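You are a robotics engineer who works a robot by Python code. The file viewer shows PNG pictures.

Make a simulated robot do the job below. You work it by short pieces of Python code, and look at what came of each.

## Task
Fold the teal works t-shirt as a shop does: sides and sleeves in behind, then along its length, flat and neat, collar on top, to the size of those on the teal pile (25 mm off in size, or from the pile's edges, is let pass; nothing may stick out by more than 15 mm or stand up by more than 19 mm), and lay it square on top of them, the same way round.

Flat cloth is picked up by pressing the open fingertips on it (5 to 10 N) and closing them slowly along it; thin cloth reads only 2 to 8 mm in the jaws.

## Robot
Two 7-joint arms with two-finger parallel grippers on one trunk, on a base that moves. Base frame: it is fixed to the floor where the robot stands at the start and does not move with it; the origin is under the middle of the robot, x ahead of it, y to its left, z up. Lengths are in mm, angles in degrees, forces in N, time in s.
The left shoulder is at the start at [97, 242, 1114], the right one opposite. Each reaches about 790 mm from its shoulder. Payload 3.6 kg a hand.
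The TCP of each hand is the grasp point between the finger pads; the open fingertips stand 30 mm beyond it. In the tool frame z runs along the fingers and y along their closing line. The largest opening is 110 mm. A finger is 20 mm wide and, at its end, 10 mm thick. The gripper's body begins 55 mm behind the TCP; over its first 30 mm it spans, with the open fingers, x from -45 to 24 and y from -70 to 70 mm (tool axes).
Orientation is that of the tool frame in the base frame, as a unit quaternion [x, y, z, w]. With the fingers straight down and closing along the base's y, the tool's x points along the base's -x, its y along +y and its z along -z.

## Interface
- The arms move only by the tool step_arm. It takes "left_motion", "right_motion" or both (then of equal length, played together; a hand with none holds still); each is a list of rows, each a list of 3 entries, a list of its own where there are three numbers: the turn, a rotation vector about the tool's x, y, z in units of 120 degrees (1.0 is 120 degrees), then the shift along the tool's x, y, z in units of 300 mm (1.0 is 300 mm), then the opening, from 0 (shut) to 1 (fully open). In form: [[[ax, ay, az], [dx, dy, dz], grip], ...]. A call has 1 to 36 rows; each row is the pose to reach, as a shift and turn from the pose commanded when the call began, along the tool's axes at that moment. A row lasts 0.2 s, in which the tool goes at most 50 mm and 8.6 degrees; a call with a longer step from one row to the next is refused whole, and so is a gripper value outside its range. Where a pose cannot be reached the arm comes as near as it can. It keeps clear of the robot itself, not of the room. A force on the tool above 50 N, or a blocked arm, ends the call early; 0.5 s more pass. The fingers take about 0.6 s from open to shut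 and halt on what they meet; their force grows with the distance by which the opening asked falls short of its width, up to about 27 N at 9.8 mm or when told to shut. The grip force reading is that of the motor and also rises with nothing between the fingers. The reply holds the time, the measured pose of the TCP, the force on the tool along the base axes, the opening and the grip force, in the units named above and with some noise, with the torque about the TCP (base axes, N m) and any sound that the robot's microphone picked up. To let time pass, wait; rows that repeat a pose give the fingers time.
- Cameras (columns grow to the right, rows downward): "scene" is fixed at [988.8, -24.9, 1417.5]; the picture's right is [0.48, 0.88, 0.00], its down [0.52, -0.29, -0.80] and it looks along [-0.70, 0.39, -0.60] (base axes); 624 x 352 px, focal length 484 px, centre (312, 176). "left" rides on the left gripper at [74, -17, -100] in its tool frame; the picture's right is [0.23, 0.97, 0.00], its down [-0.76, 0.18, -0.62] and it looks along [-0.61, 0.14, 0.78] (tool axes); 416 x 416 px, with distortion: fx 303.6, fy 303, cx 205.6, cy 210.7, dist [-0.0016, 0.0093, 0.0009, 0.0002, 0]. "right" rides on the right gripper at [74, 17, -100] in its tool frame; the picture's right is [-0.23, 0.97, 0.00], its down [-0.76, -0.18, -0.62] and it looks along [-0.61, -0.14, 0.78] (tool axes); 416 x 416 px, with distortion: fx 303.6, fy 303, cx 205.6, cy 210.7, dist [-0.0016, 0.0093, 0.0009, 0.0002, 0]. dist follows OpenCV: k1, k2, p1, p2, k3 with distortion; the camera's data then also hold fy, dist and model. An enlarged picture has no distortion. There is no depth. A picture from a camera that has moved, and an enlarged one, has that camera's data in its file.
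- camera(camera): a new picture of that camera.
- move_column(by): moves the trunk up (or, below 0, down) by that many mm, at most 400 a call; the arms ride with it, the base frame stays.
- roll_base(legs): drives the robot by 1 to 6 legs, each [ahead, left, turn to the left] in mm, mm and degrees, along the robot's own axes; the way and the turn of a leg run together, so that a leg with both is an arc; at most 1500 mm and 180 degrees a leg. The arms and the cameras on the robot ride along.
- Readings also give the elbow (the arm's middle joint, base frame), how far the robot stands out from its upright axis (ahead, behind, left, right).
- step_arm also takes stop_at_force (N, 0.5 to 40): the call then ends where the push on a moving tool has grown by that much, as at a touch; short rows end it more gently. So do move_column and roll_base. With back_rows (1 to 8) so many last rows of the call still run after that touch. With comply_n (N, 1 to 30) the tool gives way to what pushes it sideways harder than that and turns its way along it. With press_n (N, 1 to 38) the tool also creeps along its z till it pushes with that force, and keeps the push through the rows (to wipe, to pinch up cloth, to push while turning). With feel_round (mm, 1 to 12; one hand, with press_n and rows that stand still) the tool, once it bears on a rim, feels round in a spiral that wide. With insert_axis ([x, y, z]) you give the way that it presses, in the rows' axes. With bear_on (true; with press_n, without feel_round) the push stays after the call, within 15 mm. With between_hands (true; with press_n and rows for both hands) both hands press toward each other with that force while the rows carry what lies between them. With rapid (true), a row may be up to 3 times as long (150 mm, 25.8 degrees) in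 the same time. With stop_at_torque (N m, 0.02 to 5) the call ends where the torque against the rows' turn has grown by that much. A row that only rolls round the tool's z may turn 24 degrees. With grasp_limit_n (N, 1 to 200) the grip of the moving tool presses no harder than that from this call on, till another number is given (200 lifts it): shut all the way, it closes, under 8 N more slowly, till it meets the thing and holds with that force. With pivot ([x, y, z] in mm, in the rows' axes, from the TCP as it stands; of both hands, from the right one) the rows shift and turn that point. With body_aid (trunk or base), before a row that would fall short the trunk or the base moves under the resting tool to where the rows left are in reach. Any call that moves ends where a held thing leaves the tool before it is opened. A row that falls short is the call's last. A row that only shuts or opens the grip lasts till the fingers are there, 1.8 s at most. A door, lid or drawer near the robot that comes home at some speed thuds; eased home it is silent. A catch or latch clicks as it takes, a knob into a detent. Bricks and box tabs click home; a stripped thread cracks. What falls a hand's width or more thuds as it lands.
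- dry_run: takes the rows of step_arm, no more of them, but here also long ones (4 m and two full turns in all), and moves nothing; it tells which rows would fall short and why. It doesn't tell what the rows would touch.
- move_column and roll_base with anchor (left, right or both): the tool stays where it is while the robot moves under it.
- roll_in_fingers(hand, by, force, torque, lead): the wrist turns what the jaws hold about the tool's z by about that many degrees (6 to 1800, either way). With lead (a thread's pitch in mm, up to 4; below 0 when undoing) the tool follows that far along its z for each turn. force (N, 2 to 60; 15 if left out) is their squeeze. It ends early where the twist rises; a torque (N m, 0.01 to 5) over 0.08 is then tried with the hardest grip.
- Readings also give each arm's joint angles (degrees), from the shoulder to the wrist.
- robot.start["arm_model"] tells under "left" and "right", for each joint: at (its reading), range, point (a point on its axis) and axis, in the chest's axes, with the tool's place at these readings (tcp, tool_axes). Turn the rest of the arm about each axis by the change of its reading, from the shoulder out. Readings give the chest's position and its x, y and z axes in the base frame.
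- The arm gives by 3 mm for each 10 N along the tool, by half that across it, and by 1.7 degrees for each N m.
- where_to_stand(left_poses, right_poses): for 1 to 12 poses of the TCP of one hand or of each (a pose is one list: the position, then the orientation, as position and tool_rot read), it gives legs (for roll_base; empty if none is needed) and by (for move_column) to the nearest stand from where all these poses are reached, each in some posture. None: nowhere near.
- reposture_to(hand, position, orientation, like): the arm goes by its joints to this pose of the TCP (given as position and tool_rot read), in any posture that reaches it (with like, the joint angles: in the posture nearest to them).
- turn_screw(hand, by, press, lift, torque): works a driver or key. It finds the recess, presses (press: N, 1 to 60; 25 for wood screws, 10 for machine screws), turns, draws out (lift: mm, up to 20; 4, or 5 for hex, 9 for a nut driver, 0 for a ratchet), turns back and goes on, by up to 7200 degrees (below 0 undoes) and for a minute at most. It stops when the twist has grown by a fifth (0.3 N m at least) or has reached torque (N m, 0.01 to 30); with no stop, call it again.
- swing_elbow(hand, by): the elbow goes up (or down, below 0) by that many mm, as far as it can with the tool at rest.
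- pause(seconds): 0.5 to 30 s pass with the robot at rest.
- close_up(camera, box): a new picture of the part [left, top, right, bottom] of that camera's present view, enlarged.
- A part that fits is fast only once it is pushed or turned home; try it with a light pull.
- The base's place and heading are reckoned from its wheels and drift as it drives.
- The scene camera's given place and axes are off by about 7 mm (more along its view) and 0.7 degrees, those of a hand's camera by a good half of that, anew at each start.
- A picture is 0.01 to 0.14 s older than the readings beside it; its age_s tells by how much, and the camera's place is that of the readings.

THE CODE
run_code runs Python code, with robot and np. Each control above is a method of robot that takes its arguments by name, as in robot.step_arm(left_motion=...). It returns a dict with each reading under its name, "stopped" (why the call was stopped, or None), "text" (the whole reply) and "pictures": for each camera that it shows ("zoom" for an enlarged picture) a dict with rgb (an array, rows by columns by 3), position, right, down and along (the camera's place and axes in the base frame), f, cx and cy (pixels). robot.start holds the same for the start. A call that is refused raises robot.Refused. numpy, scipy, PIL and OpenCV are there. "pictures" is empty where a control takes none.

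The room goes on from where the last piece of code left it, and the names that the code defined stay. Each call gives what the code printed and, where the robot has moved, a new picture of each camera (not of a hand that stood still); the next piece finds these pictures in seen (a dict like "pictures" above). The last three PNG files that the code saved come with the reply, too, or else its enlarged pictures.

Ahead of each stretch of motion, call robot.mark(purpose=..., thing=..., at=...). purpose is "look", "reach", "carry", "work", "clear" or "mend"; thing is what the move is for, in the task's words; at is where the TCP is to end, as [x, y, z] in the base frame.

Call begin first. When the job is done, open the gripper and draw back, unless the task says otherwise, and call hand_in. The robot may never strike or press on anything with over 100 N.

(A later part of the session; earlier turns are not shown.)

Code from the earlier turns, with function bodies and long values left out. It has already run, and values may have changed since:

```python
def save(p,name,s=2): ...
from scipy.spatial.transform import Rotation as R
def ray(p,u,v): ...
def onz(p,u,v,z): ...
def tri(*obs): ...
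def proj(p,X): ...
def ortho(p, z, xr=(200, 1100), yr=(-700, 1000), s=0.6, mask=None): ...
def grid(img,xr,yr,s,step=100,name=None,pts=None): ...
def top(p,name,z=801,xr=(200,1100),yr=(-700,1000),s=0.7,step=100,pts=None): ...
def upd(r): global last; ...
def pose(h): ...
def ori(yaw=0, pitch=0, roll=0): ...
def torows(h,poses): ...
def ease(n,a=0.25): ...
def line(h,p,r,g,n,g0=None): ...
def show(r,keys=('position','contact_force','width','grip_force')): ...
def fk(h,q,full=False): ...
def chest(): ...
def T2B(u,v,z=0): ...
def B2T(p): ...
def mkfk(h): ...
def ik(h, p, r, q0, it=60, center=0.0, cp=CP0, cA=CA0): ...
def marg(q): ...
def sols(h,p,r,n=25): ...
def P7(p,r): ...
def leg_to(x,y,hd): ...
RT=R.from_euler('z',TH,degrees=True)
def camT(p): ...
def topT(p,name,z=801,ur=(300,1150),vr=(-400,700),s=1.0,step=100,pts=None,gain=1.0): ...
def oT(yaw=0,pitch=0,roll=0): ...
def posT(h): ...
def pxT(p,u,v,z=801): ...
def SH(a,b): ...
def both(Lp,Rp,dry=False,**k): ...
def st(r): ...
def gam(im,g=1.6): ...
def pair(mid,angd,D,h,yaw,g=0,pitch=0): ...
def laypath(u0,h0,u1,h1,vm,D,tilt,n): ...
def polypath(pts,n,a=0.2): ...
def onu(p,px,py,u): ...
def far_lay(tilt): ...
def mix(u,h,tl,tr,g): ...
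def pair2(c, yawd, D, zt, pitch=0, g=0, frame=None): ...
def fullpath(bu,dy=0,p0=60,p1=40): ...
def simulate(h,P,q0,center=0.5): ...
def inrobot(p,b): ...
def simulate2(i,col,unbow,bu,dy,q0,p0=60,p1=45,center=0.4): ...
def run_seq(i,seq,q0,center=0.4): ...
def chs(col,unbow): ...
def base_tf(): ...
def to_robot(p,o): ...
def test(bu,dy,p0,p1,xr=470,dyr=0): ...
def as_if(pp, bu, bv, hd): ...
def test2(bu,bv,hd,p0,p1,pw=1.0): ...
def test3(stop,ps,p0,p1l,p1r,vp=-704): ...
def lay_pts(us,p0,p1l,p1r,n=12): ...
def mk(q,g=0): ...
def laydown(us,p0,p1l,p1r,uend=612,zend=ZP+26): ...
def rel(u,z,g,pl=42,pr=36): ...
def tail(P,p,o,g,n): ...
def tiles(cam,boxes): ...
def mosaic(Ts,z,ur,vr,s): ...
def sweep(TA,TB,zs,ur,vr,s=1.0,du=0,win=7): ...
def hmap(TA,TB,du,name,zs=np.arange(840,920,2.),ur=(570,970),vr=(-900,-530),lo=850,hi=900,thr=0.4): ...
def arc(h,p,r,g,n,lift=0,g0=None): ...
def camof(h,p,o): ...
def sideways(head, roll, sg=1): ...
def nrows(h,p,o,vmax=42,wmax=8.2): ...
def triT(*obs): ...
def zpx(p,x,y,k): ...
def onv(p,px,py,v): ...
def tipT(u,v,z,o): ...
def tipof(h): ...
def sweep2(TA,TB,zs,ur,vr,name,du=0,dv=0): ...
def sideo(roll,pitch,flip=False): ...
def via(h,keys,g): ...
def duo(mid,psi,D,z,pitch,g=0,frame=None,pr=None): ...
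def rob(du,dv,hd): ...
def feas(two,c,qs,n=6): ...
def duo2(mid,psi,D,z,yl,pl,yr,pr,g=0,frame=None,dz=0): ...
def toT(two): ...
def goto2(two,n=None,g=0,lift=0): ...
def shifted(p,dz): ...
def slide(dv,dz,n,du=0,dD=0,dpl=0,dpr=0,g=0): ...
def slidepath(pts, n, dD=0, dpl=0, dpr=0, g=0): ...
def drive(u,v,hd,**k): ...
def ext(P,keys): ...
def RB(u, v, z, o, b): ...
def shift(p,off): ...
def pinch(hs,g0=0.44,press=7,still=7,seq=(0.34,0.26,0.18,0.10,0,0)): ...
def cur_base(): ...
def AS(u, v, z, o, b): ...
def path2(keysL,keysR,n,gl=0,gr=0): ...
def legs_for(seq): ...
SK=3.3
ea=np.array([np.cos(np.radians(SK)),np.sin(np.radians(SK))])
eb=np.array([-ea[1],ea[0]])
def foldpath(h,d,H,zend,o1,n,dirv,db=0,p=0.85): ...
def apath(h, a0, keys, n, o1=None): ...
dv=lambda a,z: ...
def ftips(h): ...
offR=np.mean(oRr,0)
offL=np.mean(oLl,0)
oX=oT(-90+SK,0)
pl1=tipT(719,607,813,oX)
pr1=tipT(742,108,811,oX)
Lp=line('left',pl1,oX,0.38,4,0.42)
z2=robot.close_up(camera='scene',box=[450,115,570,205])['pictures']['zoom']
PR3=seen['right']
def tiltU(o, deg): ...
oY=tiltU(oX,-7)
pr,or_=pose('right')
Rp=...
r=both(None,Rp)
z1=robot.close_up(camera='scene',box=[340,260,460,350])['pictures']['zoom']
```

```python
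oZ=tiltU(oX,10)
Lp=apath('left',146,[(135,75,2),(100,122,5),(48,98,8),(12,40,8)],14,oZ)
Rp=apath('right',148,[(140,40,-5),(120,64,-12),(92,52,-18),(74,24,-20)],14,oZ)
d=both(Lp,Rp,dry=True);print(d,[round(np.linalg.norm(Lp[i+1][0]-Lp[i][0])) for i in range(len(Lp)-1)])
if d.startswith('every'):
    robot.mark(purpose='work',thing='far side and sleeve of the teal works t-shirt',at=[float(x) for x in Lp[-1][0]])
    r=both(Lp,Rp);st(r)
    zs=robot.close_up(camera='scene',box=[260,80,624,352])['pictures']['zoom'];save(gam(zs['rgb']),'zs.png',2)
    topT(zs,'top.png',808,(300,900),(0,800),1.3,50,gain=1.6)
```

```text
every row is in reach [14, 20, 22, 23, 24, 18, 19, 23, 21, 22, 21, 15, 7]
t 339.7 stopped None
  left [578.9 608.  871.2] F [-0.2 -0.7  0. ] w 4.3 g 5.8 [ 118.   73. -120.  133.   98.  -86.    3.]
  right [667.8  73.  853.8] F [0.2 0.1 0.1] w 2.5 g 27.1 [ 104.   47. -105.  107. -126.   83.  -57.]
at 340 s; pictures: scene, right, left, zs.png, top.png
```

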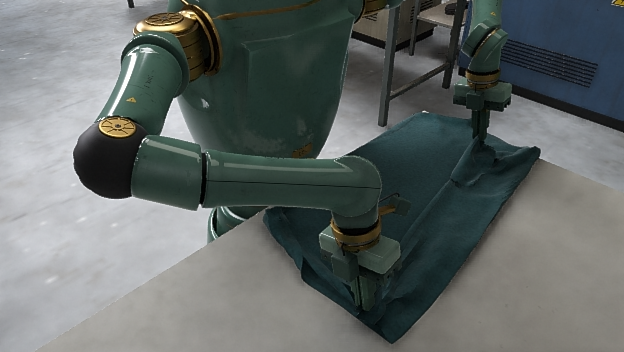

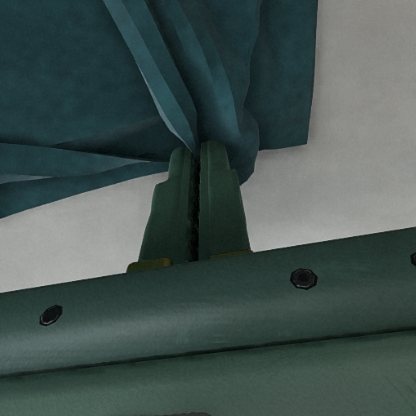

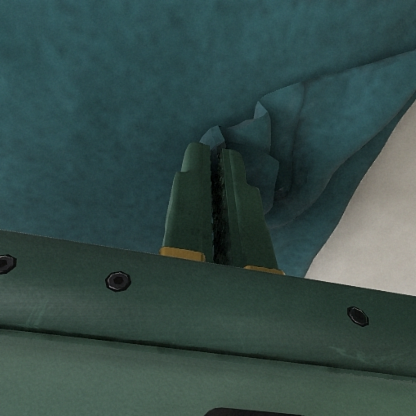

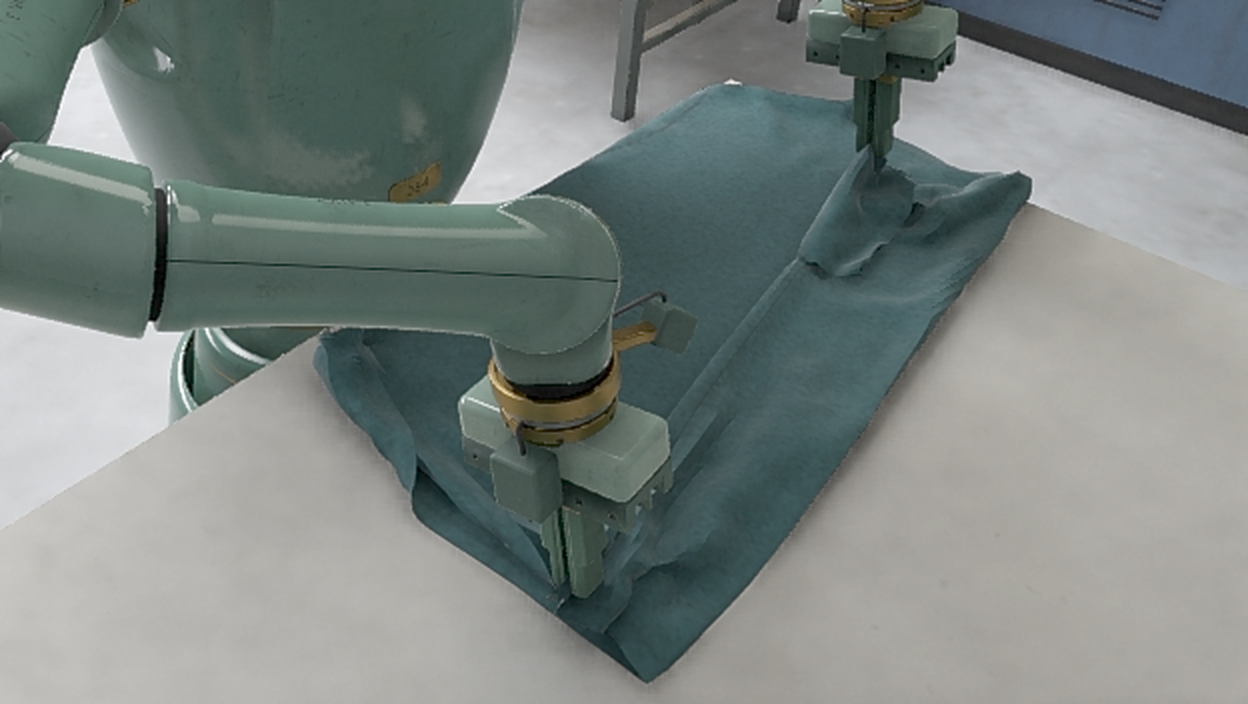

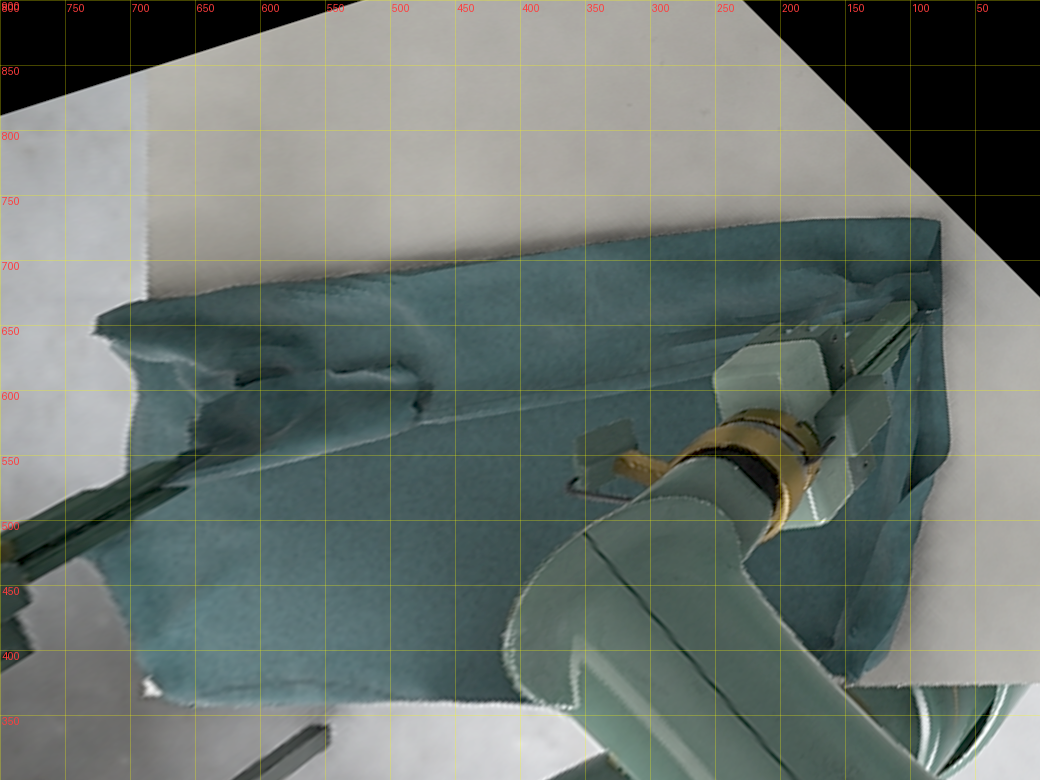

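```python
def rel(h,da,db,z,o=None):
    p0,o0=pose(h);o=o0 if o is None else o;t0=np.array(B2T(p0+o0.apply([0,0,30])));uv=t0[:2]+ea*da+eb*db
    return tipT(uv[0],uv[1],z,o),o
Lk=[(1,2,834,0),(3,5,824,0),(4,7,819,0),(4,7,819,0.15),(0,7,819,0.28),(-16,7,819,0.28),(-36,7,824,0.28),(-50,5,850,0.35),(-58,0,890,0.42)]
Rk=[(-8,-1,820,0),(-17,-2,814,0),(-21,-2,811,0),(-21,-2,811,0.15),(-25,-2,811,0.28),(-41,-2,811,0.28),(-60,-2,816,0.28),(-74,0,842,0.35),(-84,4,882,0.42)]
Lp=[rel('left',*k[:3])+(k[3],) for k in Lk];Rp=[rel('right',*k[:3])+(k[3],) for k in Rk]
d=both(Lp,Rp,dry=True);print(d)
if d.startswith('every'):
    r=both(Lp,Rp);st(r)
    zs=robot.close_up(camera='scene',box=[260,80,624,352])['pictures']['zoom'];save(gam(zs['rgb']),'zs.png',2)
    topT(zs,'top.png',808,(300,900),(0,800),1.3,50,gain=1.6)
```

```text
left hand would fall short: row 9 (row 9: joint 4 at its end (1 is at the shoulder); short by 39.0 mm and 0.0 degrees; the last pose is in reach with the trunk moved by 50.0 mm; with body_aid the robot looks for a place from which the rows are in reach)
at 340 s; pictures: scene
```

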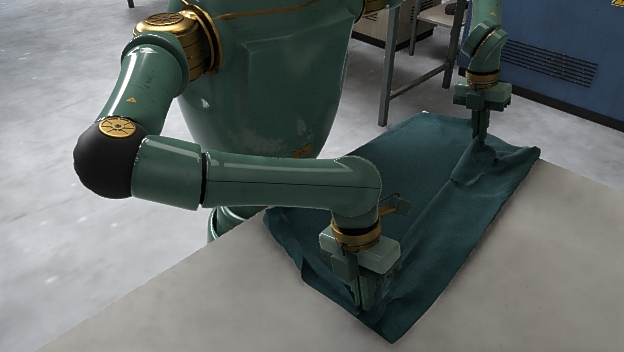

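```python
Lp[-2]=rel('left',-48,5,850,tiltU(oX,4))+(0.35,);Lp[-1]=rel('left',-52,0,890,tiltU(oX,-2))+(0.42,)
d=both(Lp,Rp,dry=True);print(d)
if d.startswith('every'):
    r=both(Lp,Rp);st(r)
    zs=robot.close_up(camera='scene',box=[260,80,624,352])['pictures']['zoom'];save(gam(zs['rgb']),'zs.png',2)
    topT(zs,'top.png',808,(300,900),(0,800),1.3,50,gain=1.6)
```

```text
every row is in reach
t 342.5 stopped None
  left [533.1 604.6 920.3] F [ 0.2 -0.2 -0.4] w 46.4 g 0.0 [ 129.   75. -120.  136.  124. -100.    6.]
  right [583.8  71.8 911.1] F [ 0.3 -0.1 -0.1] w 46.1 g 0.1 [ 111.   57. -104.  129. -127.   93.  -51.]
at 343 s; pictures: scene, right, left, zs.png, top.png
```

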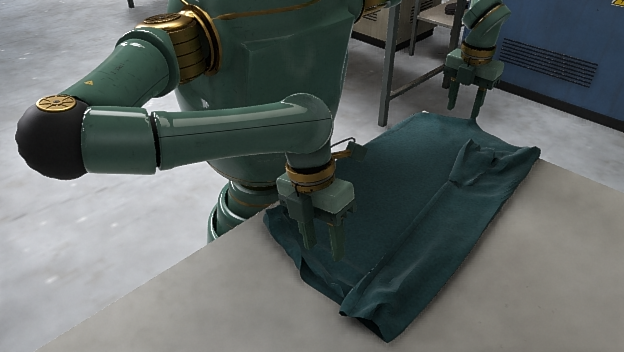

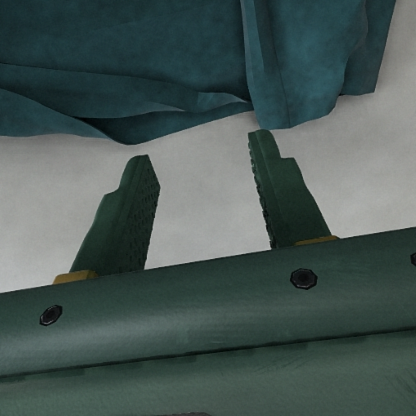

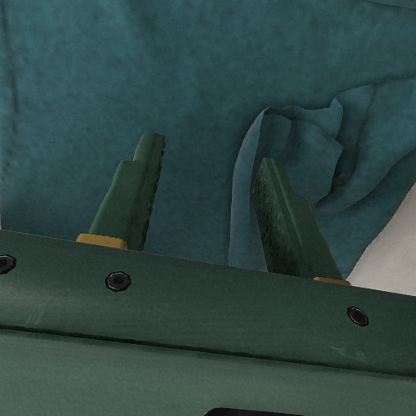

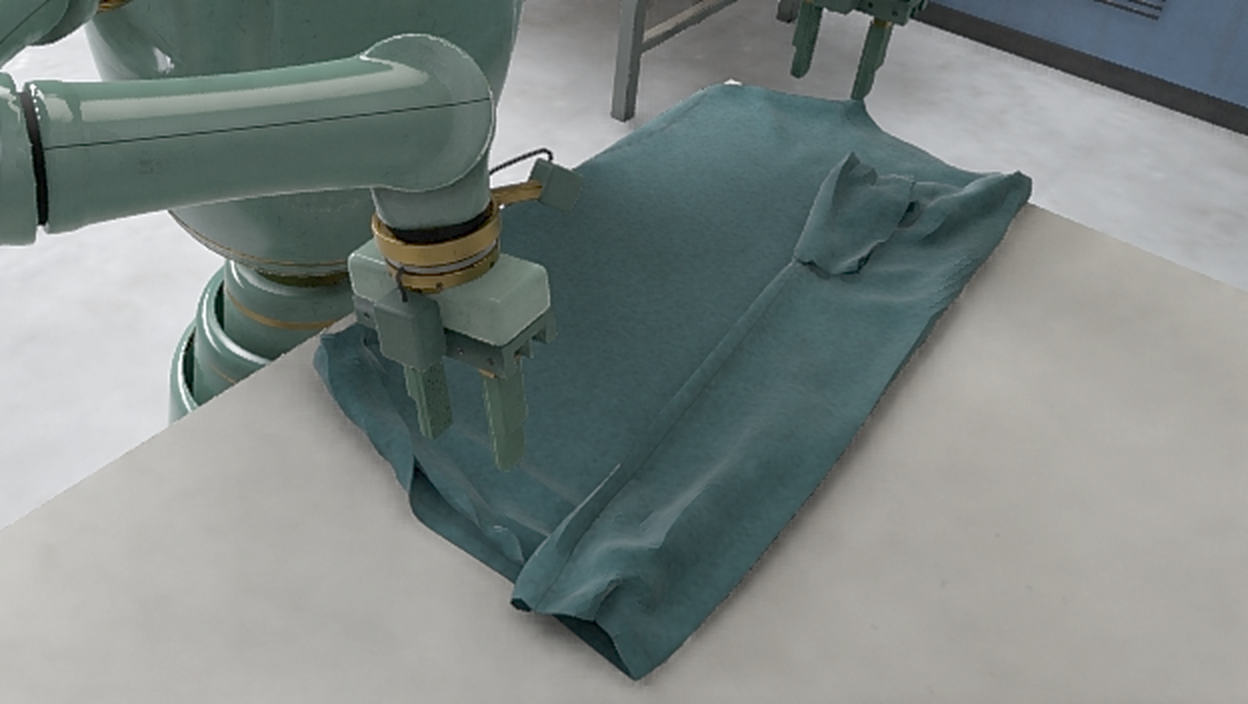

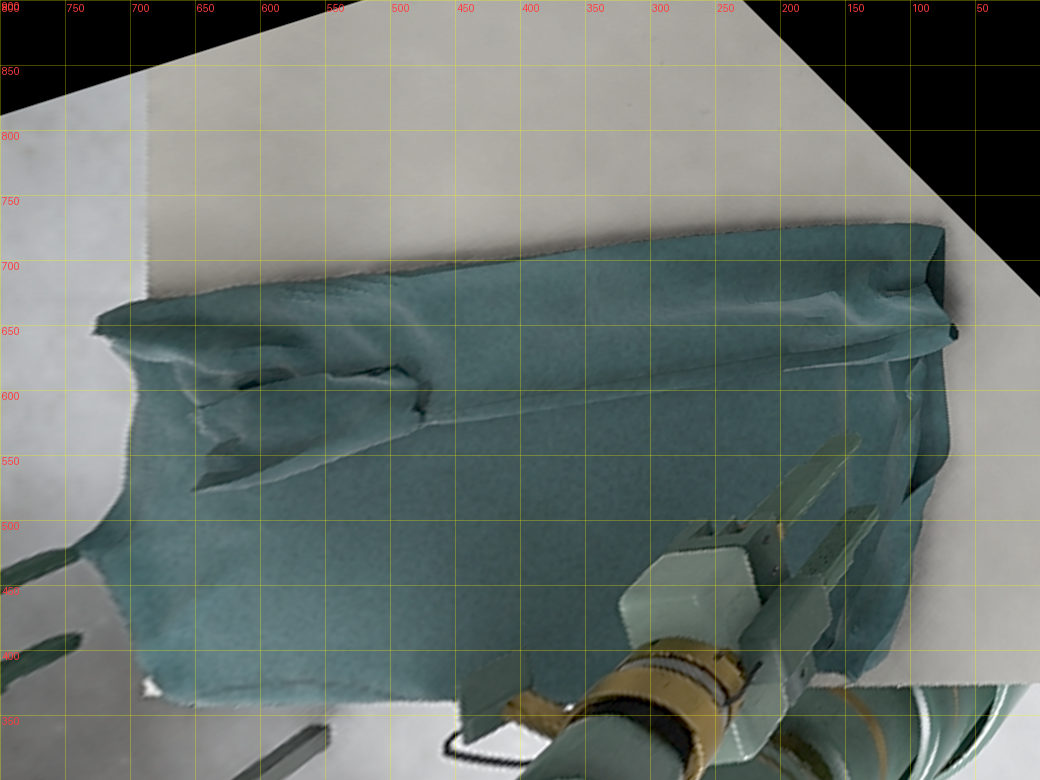

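```python
z2=robot.close_up(camera='scene',box=[435,115,555,205])['pictures']['zoom'];save(gam(z2['rgb']),'z2.png',2)
ZL3=robot.close_up(camera='left',box=[200,20,416,290])['pictures']['zoom'];save(gam(ZL3['rgb']),'zl.png',2)
PR=robot.camera(camera='right')['pictures']['right'];ZR3=robot.close_up(camera='right',box=[0,0,416,200])['pictures']['zoom'];save(gam(ZR3['rgb']),'zr.png',2.5)
```

```text
at 343 s; pictures: z2.png, zl.png, zr.png
```

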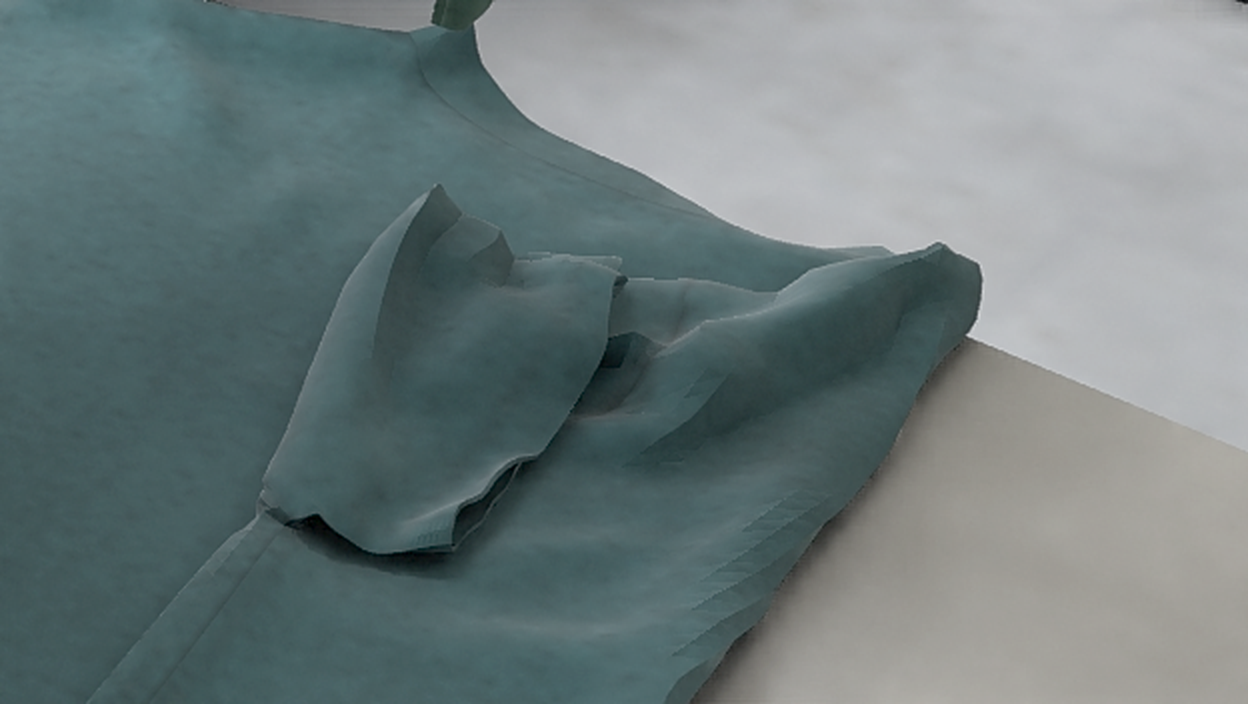

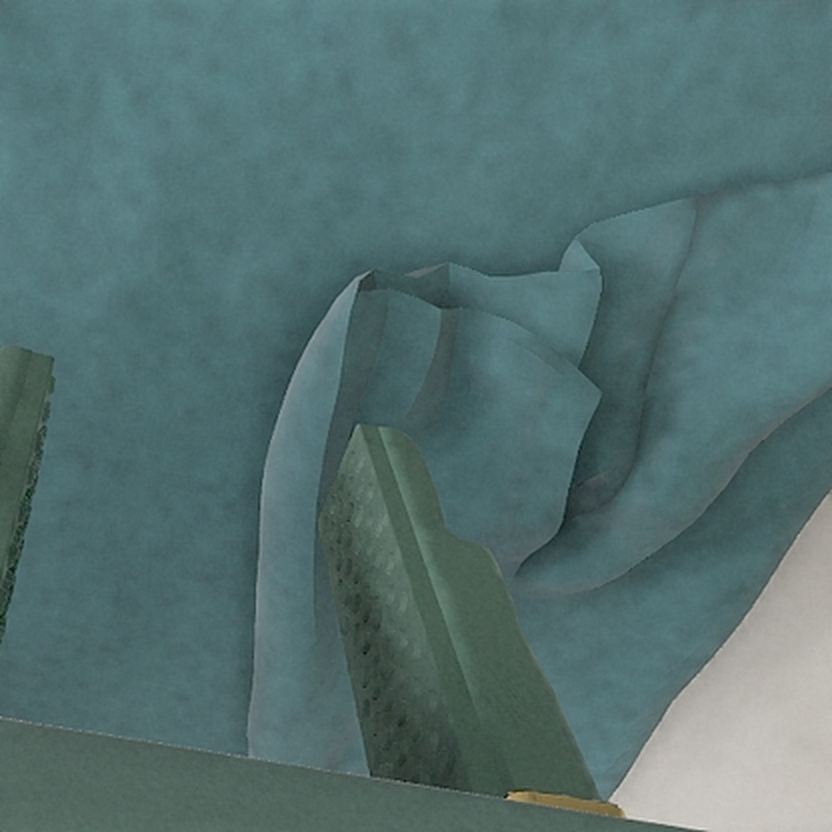

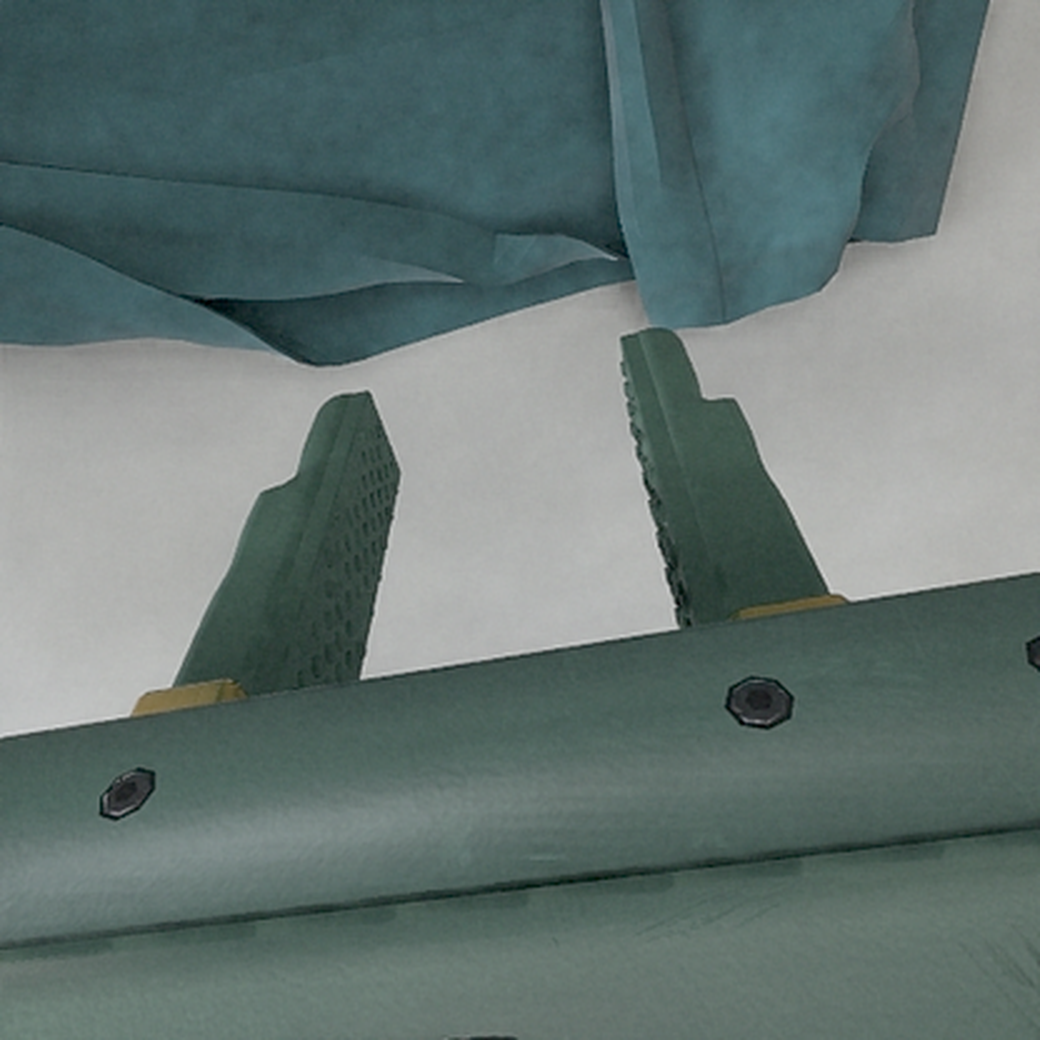

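```python
s2=shift(z2,offL)
for nm,a,b in [('peak',(438,185),(362,274)),('bump',(500,232),(441,308)),('tip',(620,275),(600,392)),('Z',(618,258),(600,270)),('seam end',(686,281),(697,197)),('cuff mid',(570,412),(558,535))]:
    print(nm,triT((s2,a[0]/2,a[1]/2),(ZL3,b[0]/2,b[1]/2)))
print('cuff low',pxT(s2,453/2,548/2,820),'mouth',pxT(s2,520/2,460/2,820),'armpit',pxT(s2,262/2,505/2,810))
print('shoulder corner',pxT(s2,940/2,243/2,830),pxT(s2,940/2,243/2,820))
```

```text
peak (array([562.6, 618. , 825.6]), [2.1, 2.1])
bump (array([584.2, 615.1, 820.7]), [1.0, 1.0])
tip (array([623.8, 609.6, 827.2]), [1.4, 1.4])
Z (array([613.5, 631.6, 817.9]), [1.4, 1.4])
seam end (array([628.4, 649.1, 809.1]), [2.0, 2.0])
cuff mid (array([641.3, 563.3, 812.3]), [4.8, 4.8])
cuff low [651.  471.6 820. ] mouth [643.7 518.6 820. ] armpit [600.  465.5 810. ]
shoulder corner [680.6 683.2 830. ] [675.7 700.  820. ]
at 343 s; pictures: none, as the robot has not moved
```

```python
oP=oT(SK,4)
cL=np.array([686.,612.]);cR=np.array([719.,135.])
tl=(tipT(cL[0]-8,cL[1],850,oP),oP);tr=(tipT(cR[0]-4,cR[1],846,oP),oP)
n=max(nrows('left',*tl),nrows('right',*tr))+2
Lp=arc('left',tl[0],tl[1],0.82,n,lift=10,g0=0.42);Rp=arc('right',tr[0],tr[1],0.82,n,lift=10,g0=0.42)
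for k,z in ((6,832),(3,820),(0,813)):
    Lp.append((tipT(cL[0]-k,cL[1],z+1,oP),oP,0.82));Rp.append((tipT(cR[0]-k/2,cR[1],z-2,oP),oP,0.82))
d=both(Lp,Rp,dry=True);print(n,d)
if d.startswith('every'):
    robot.mark(purpose='reach',thing='far fold of the teal works t-shirt',at=[float(x) for x in Lp[-1][0]])
    r=both(Lp,Rp);st(r)
    zs=robot.close_up(camera='scene',box=[260,80,624,352])['pictures']['zoom'];save(gam(zs['rgb']),'zs.png',2)
```

```text
17 every row is in reach
t 346.9 stopped None
  left [684.6 612.8 843.7] F [-0.3 -0.5 -0.1] w 89.3 g 0.0 [ 116.   56. -124.  103.  110.  -75.   74.]
  right [716.4 136.1 840.1] F [0.2 0.2 0.1] w 88.9 g 0.2 [ 107.   28. -113.   86. -110.   79. -151.]
at 347 s; pictures: scene, right, left, zs.png
```

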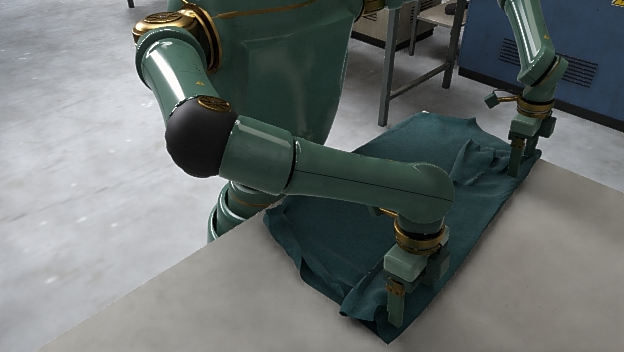

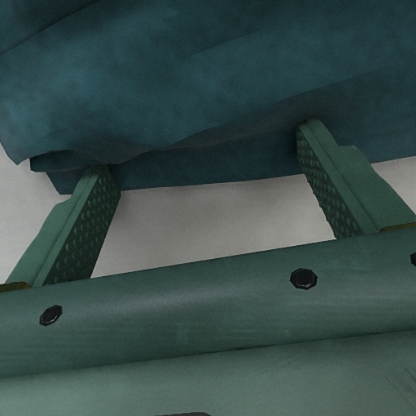

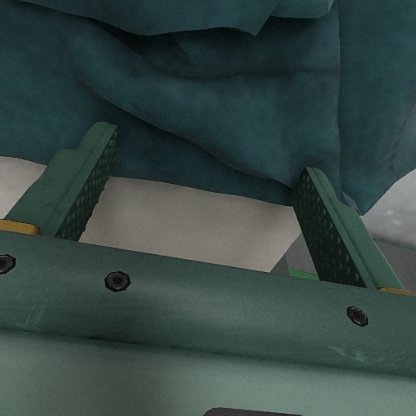

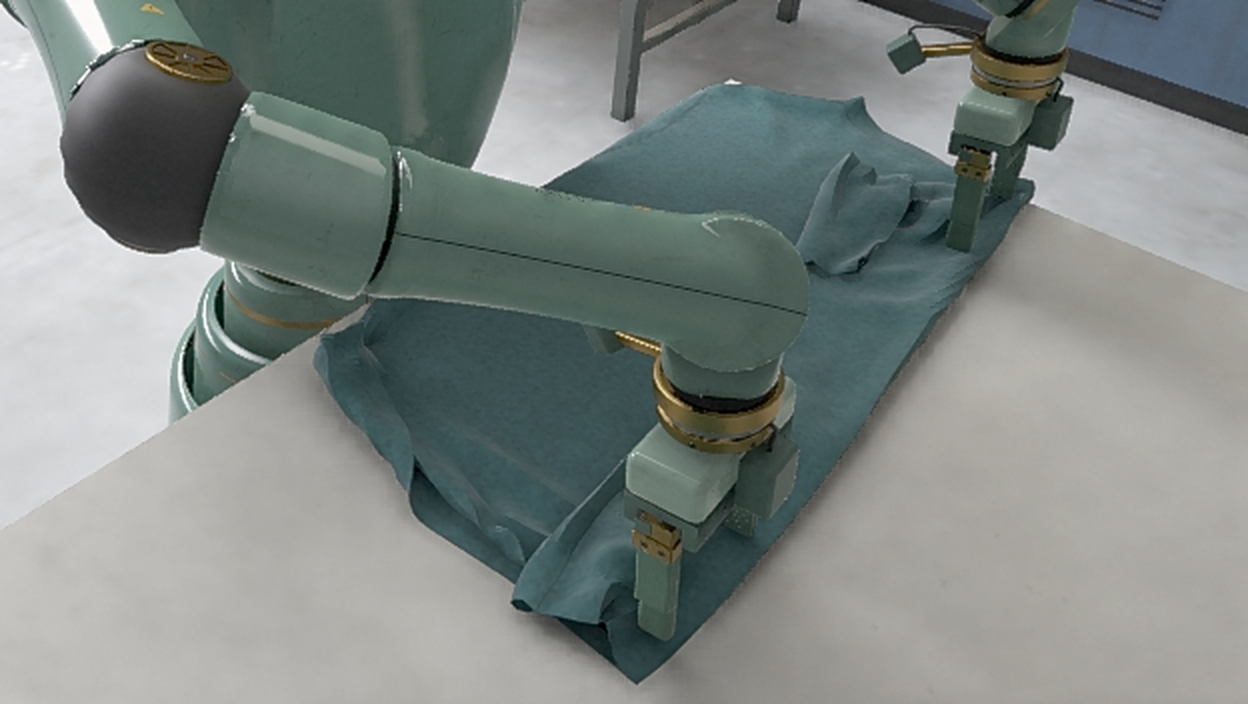

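```python
def slide2(dL,dR,dyaw,pitch0,pitch1,yaw0,n,still=0,g=0.82,end=1):
    out=[]
    for h,dd in (('left',dL),('right',dR)):
        p0,o0=pose(h);t0=np.array(B2T(p0+o0.apply([0,0,30])));P=[(p0,o0,g)]*still
        for x in np.clip(ease(n),0,1):
            o=oT(yaw0+dyaw*x,pitch0+(pitch1-pitch0)*x);P.append((tipT(t0[0]+dd[0]*x,t0[1]+dd[1]*x,t0[2],o),o,g))
        out.append(P+[P[-1]]*end)
    return out
Lp,Rp=slide2((178,12),(140,10),-4.6,4,27,SK,10)
print(both(Lp,Rp,dry=True))
Lp,Rp=slide2((44,3),(35,2.5),-1.1,4,9,SK,5,still=7)
robot.mark(purpose='work',thing='teal works t-shirt',at=[float(x) for x in T2B(850,624,835)])
r=both(Lp,Rp,press_n=5);st(r);print(tipof('left'),tipof('right'))
zs=robot.close_up(camera='scene',box=[260,80,624,352])['pictures']['zoom'];save(gam(zs['rgb']),'zs.png',2)
topT(zs,'top.png',808,(300,900),(0,800),1.3,50,gain=1.6)
```

```text
every row is in reach
t 350.2 stopped None
  left [725.6 615.4 838.3] F [-1.  -0.5  1.9] w 89.3 g 0.1 [ 112.   52. -121.   96.  106.  -72.   70.]
  right [748.7 138.  833.2] F [-1.4  0.3  3.6] w 88.9 g 0.0 [ 105.   26. -112.   81. -112.   75. -150.]
[730.2 615.7 808.6] [753.3 138.3 803.6]
at 350 s; pictures: scene, right, left, zs.png, top.png
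```

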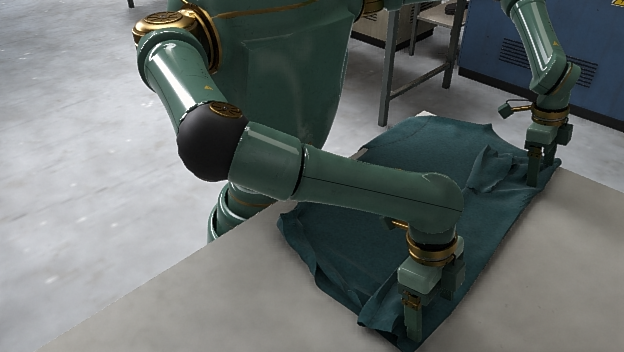

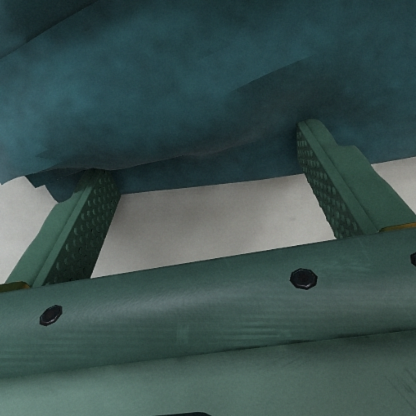

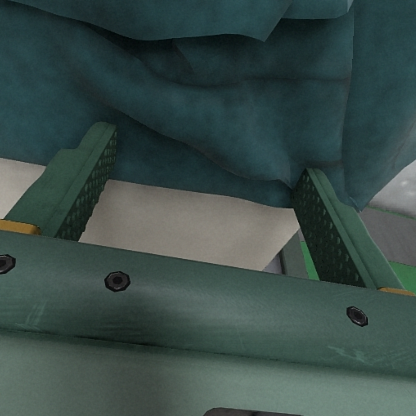

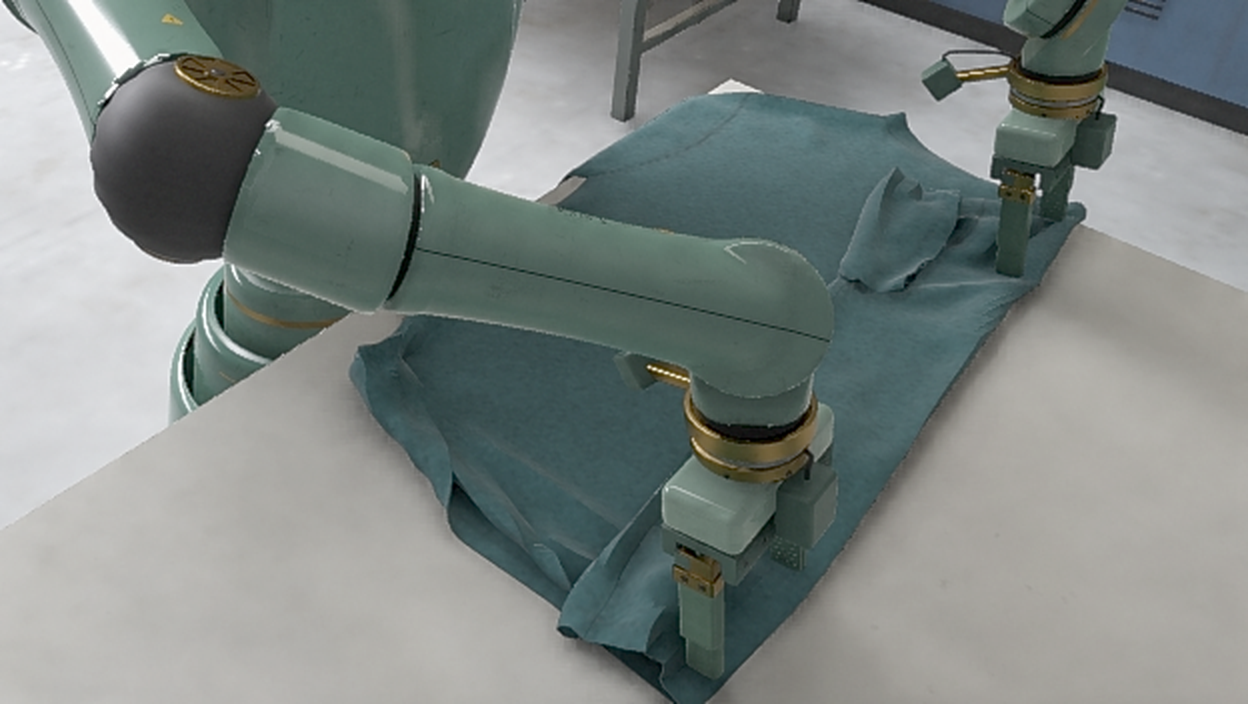

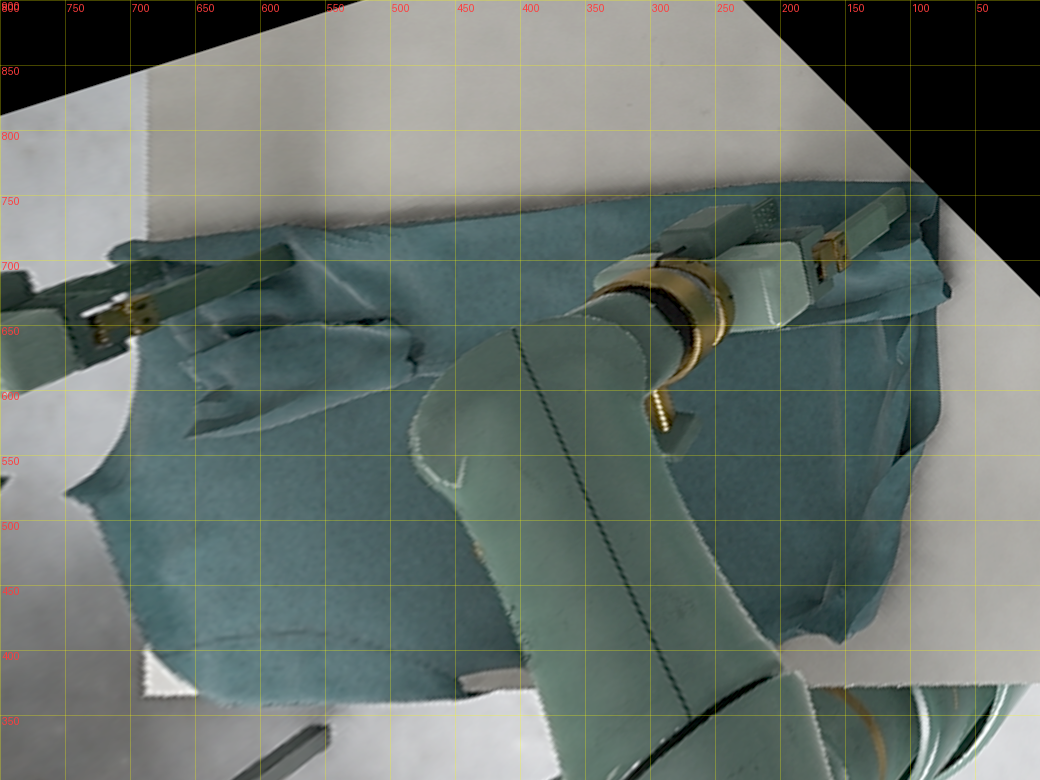

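```python
Lp,Rp=slide2((136,9),(105,7.5),-3.7,9,27,SK-1.1,10,still=2)
r=both(Lp,Rp,press_n=5);st(r);print(tipof('left'),tipof('right'))
zs=robot.close_up(camera='scene',box=[260,80,624,352])['pictures']['zoom'];save(gam(zs['rgb']),'zs.png',2)
topT(zs,'top.png',808,(300,900),(0,800),1.3,50,gain=1.6)
```

```text
t 353.9 stopped None
  left [854.1 625.4 833.6] F [-0.6 -0.3  0.9] w 89.3 g 0.0 [ 102.   43. -112.   71.   94.  -53.   52.]
  right [845.4 145.6 830.6] F [-1.3 -0.3  3.2] w 88.9 g 0.1 [ 100.   18. -111.   64. -122.   61. -141.]
[867.8 625.  806.9] [859.  145.  803.9]
at 354 s; pictures: scene, right, left, zs.png, top.png
```

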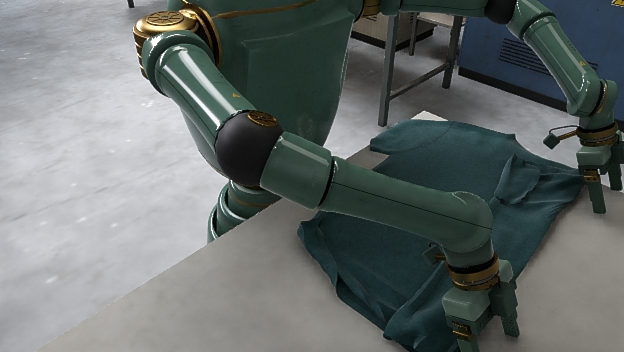

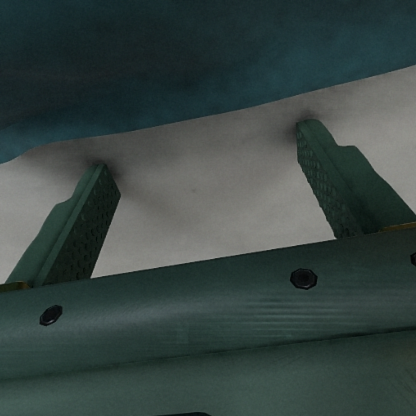

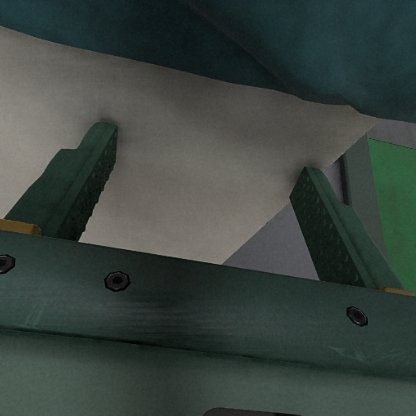

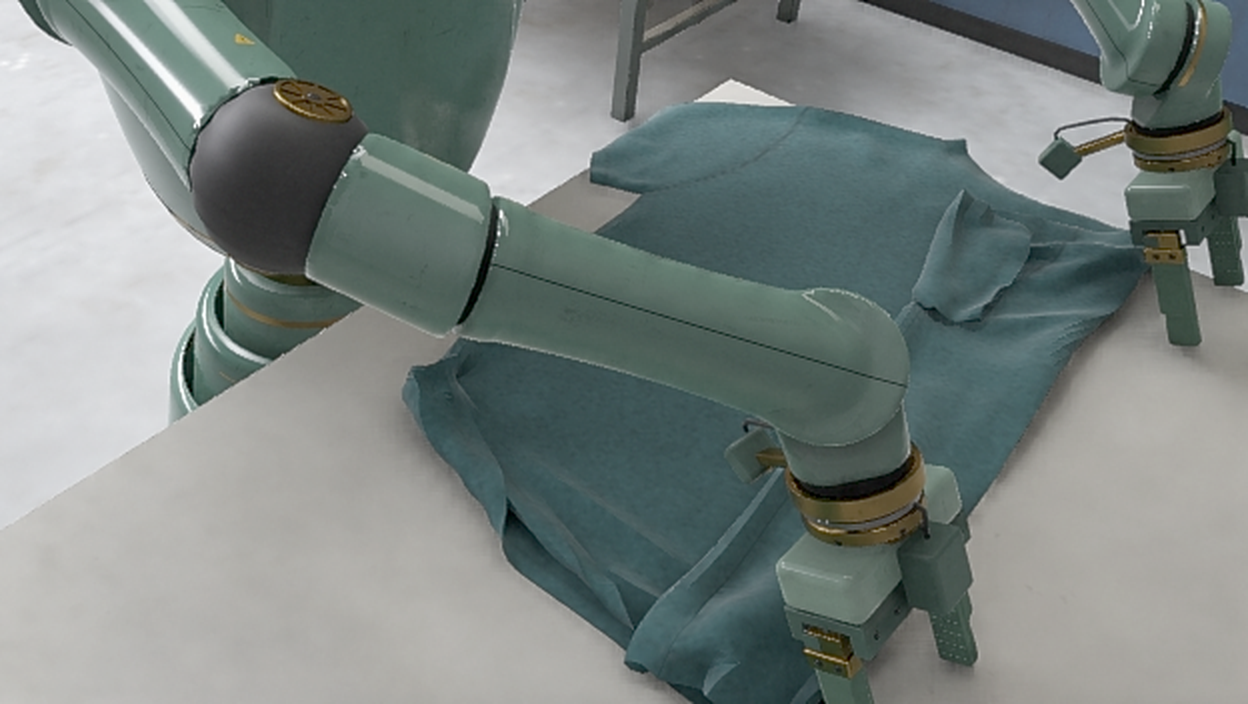

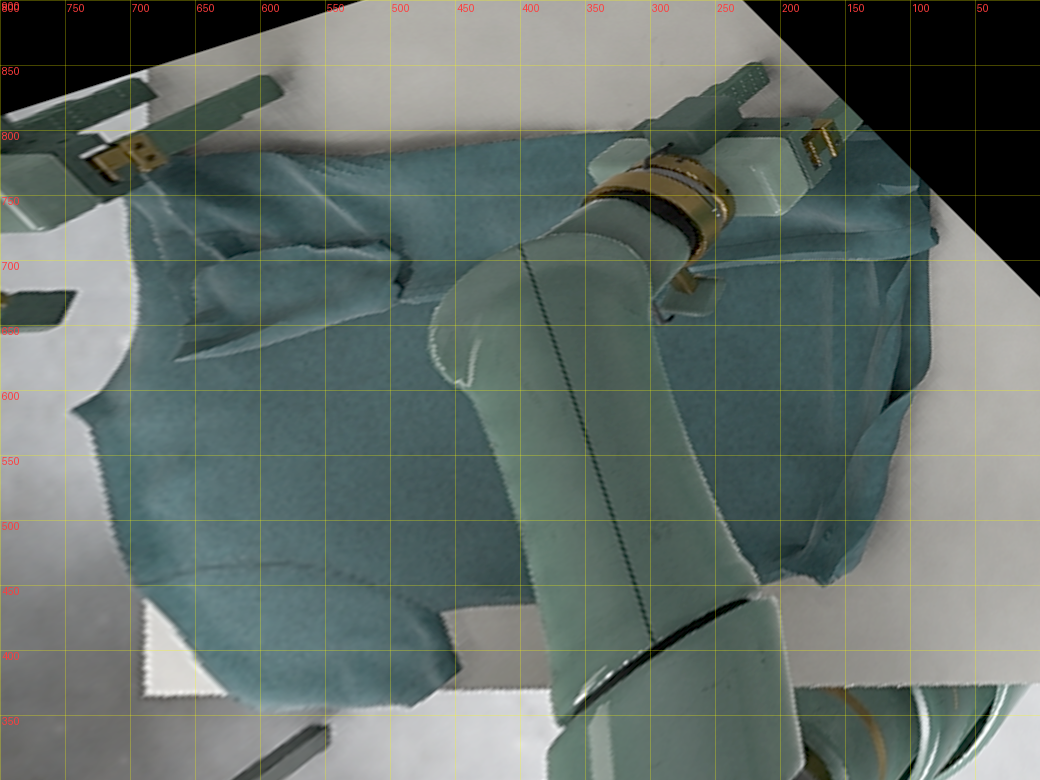

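```python
oP=oT(0.5,20)
cL=np.array([780.,608.]);cR=np.array([784.,150.])
Lp=[];Rp=[]
for (du,z,pt) in ((84,822,26),(60,840,24),(25,842,21),(4,830,20),(0,816,20)):
    o=oT(-0.5,pt);Lp.append((tipT(cL[0]+du,cL[1]+du*0.19,z+2,o),o,0.8));Rp.append((tipT(cR[0]+du*0.85,cR[1],z-2,o),o,0.8))
d=both(Lp,Rp,dry=True);print(d)
robot.mark(purpose='mend',thing='teal works t-shirt',at=[float(x) for x in T2B(838,612,835)])
r=both(Lp,Rp);st(r)
Lp,Rp=slide2((64,6),(46,6),-2,20,20,-0.5,7,still=7,g=0.8)
r=both(Lp,Rp,press_n=8);st(r);print(tipof('left'),tipof('right'))
zs=robot.close_up(camera='scene',box=[260,80,624,352])['pictures']['zoom'];save(gam(zs['rgb']),'zs.png',2)
topT(zs,'top.png',808,(300,900),(0,800),1.3,50,gain=1.6)
```

```text
every row is in reach
t 356.1 stopped None
  left [770.3 607.9 845.4] F [ 0.1 -0.5  0.2] w 85.3 g 0.0 [ 109.   52. -117.   94.   94.  -64.   68.]
  right [774.4 149.9 840. ] F [ 0.3 -0.2  0.7] w 88.9 g 0.1 [ 105.   25. -113.   83. -122.   68. -136.]
t 360.3 stopped None
  left [836.2 613.8 838.3] F [-1.2 -1.2  2.6] w 88.6 g 0.0 [ 103.   42. -112.   72.  102.  -62.   52.]
  right [822.1 156.7 836.5] F [-0.3  0.4  3.6] w 88.9 g 0.0 [ 102.   17. -111.   66. -117.   68. -145.]
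[846.6 613.5 810.1] [832.4 156.1 808.3]
at 361 s; pictures: scene, right, left, zs.png, top.png
```

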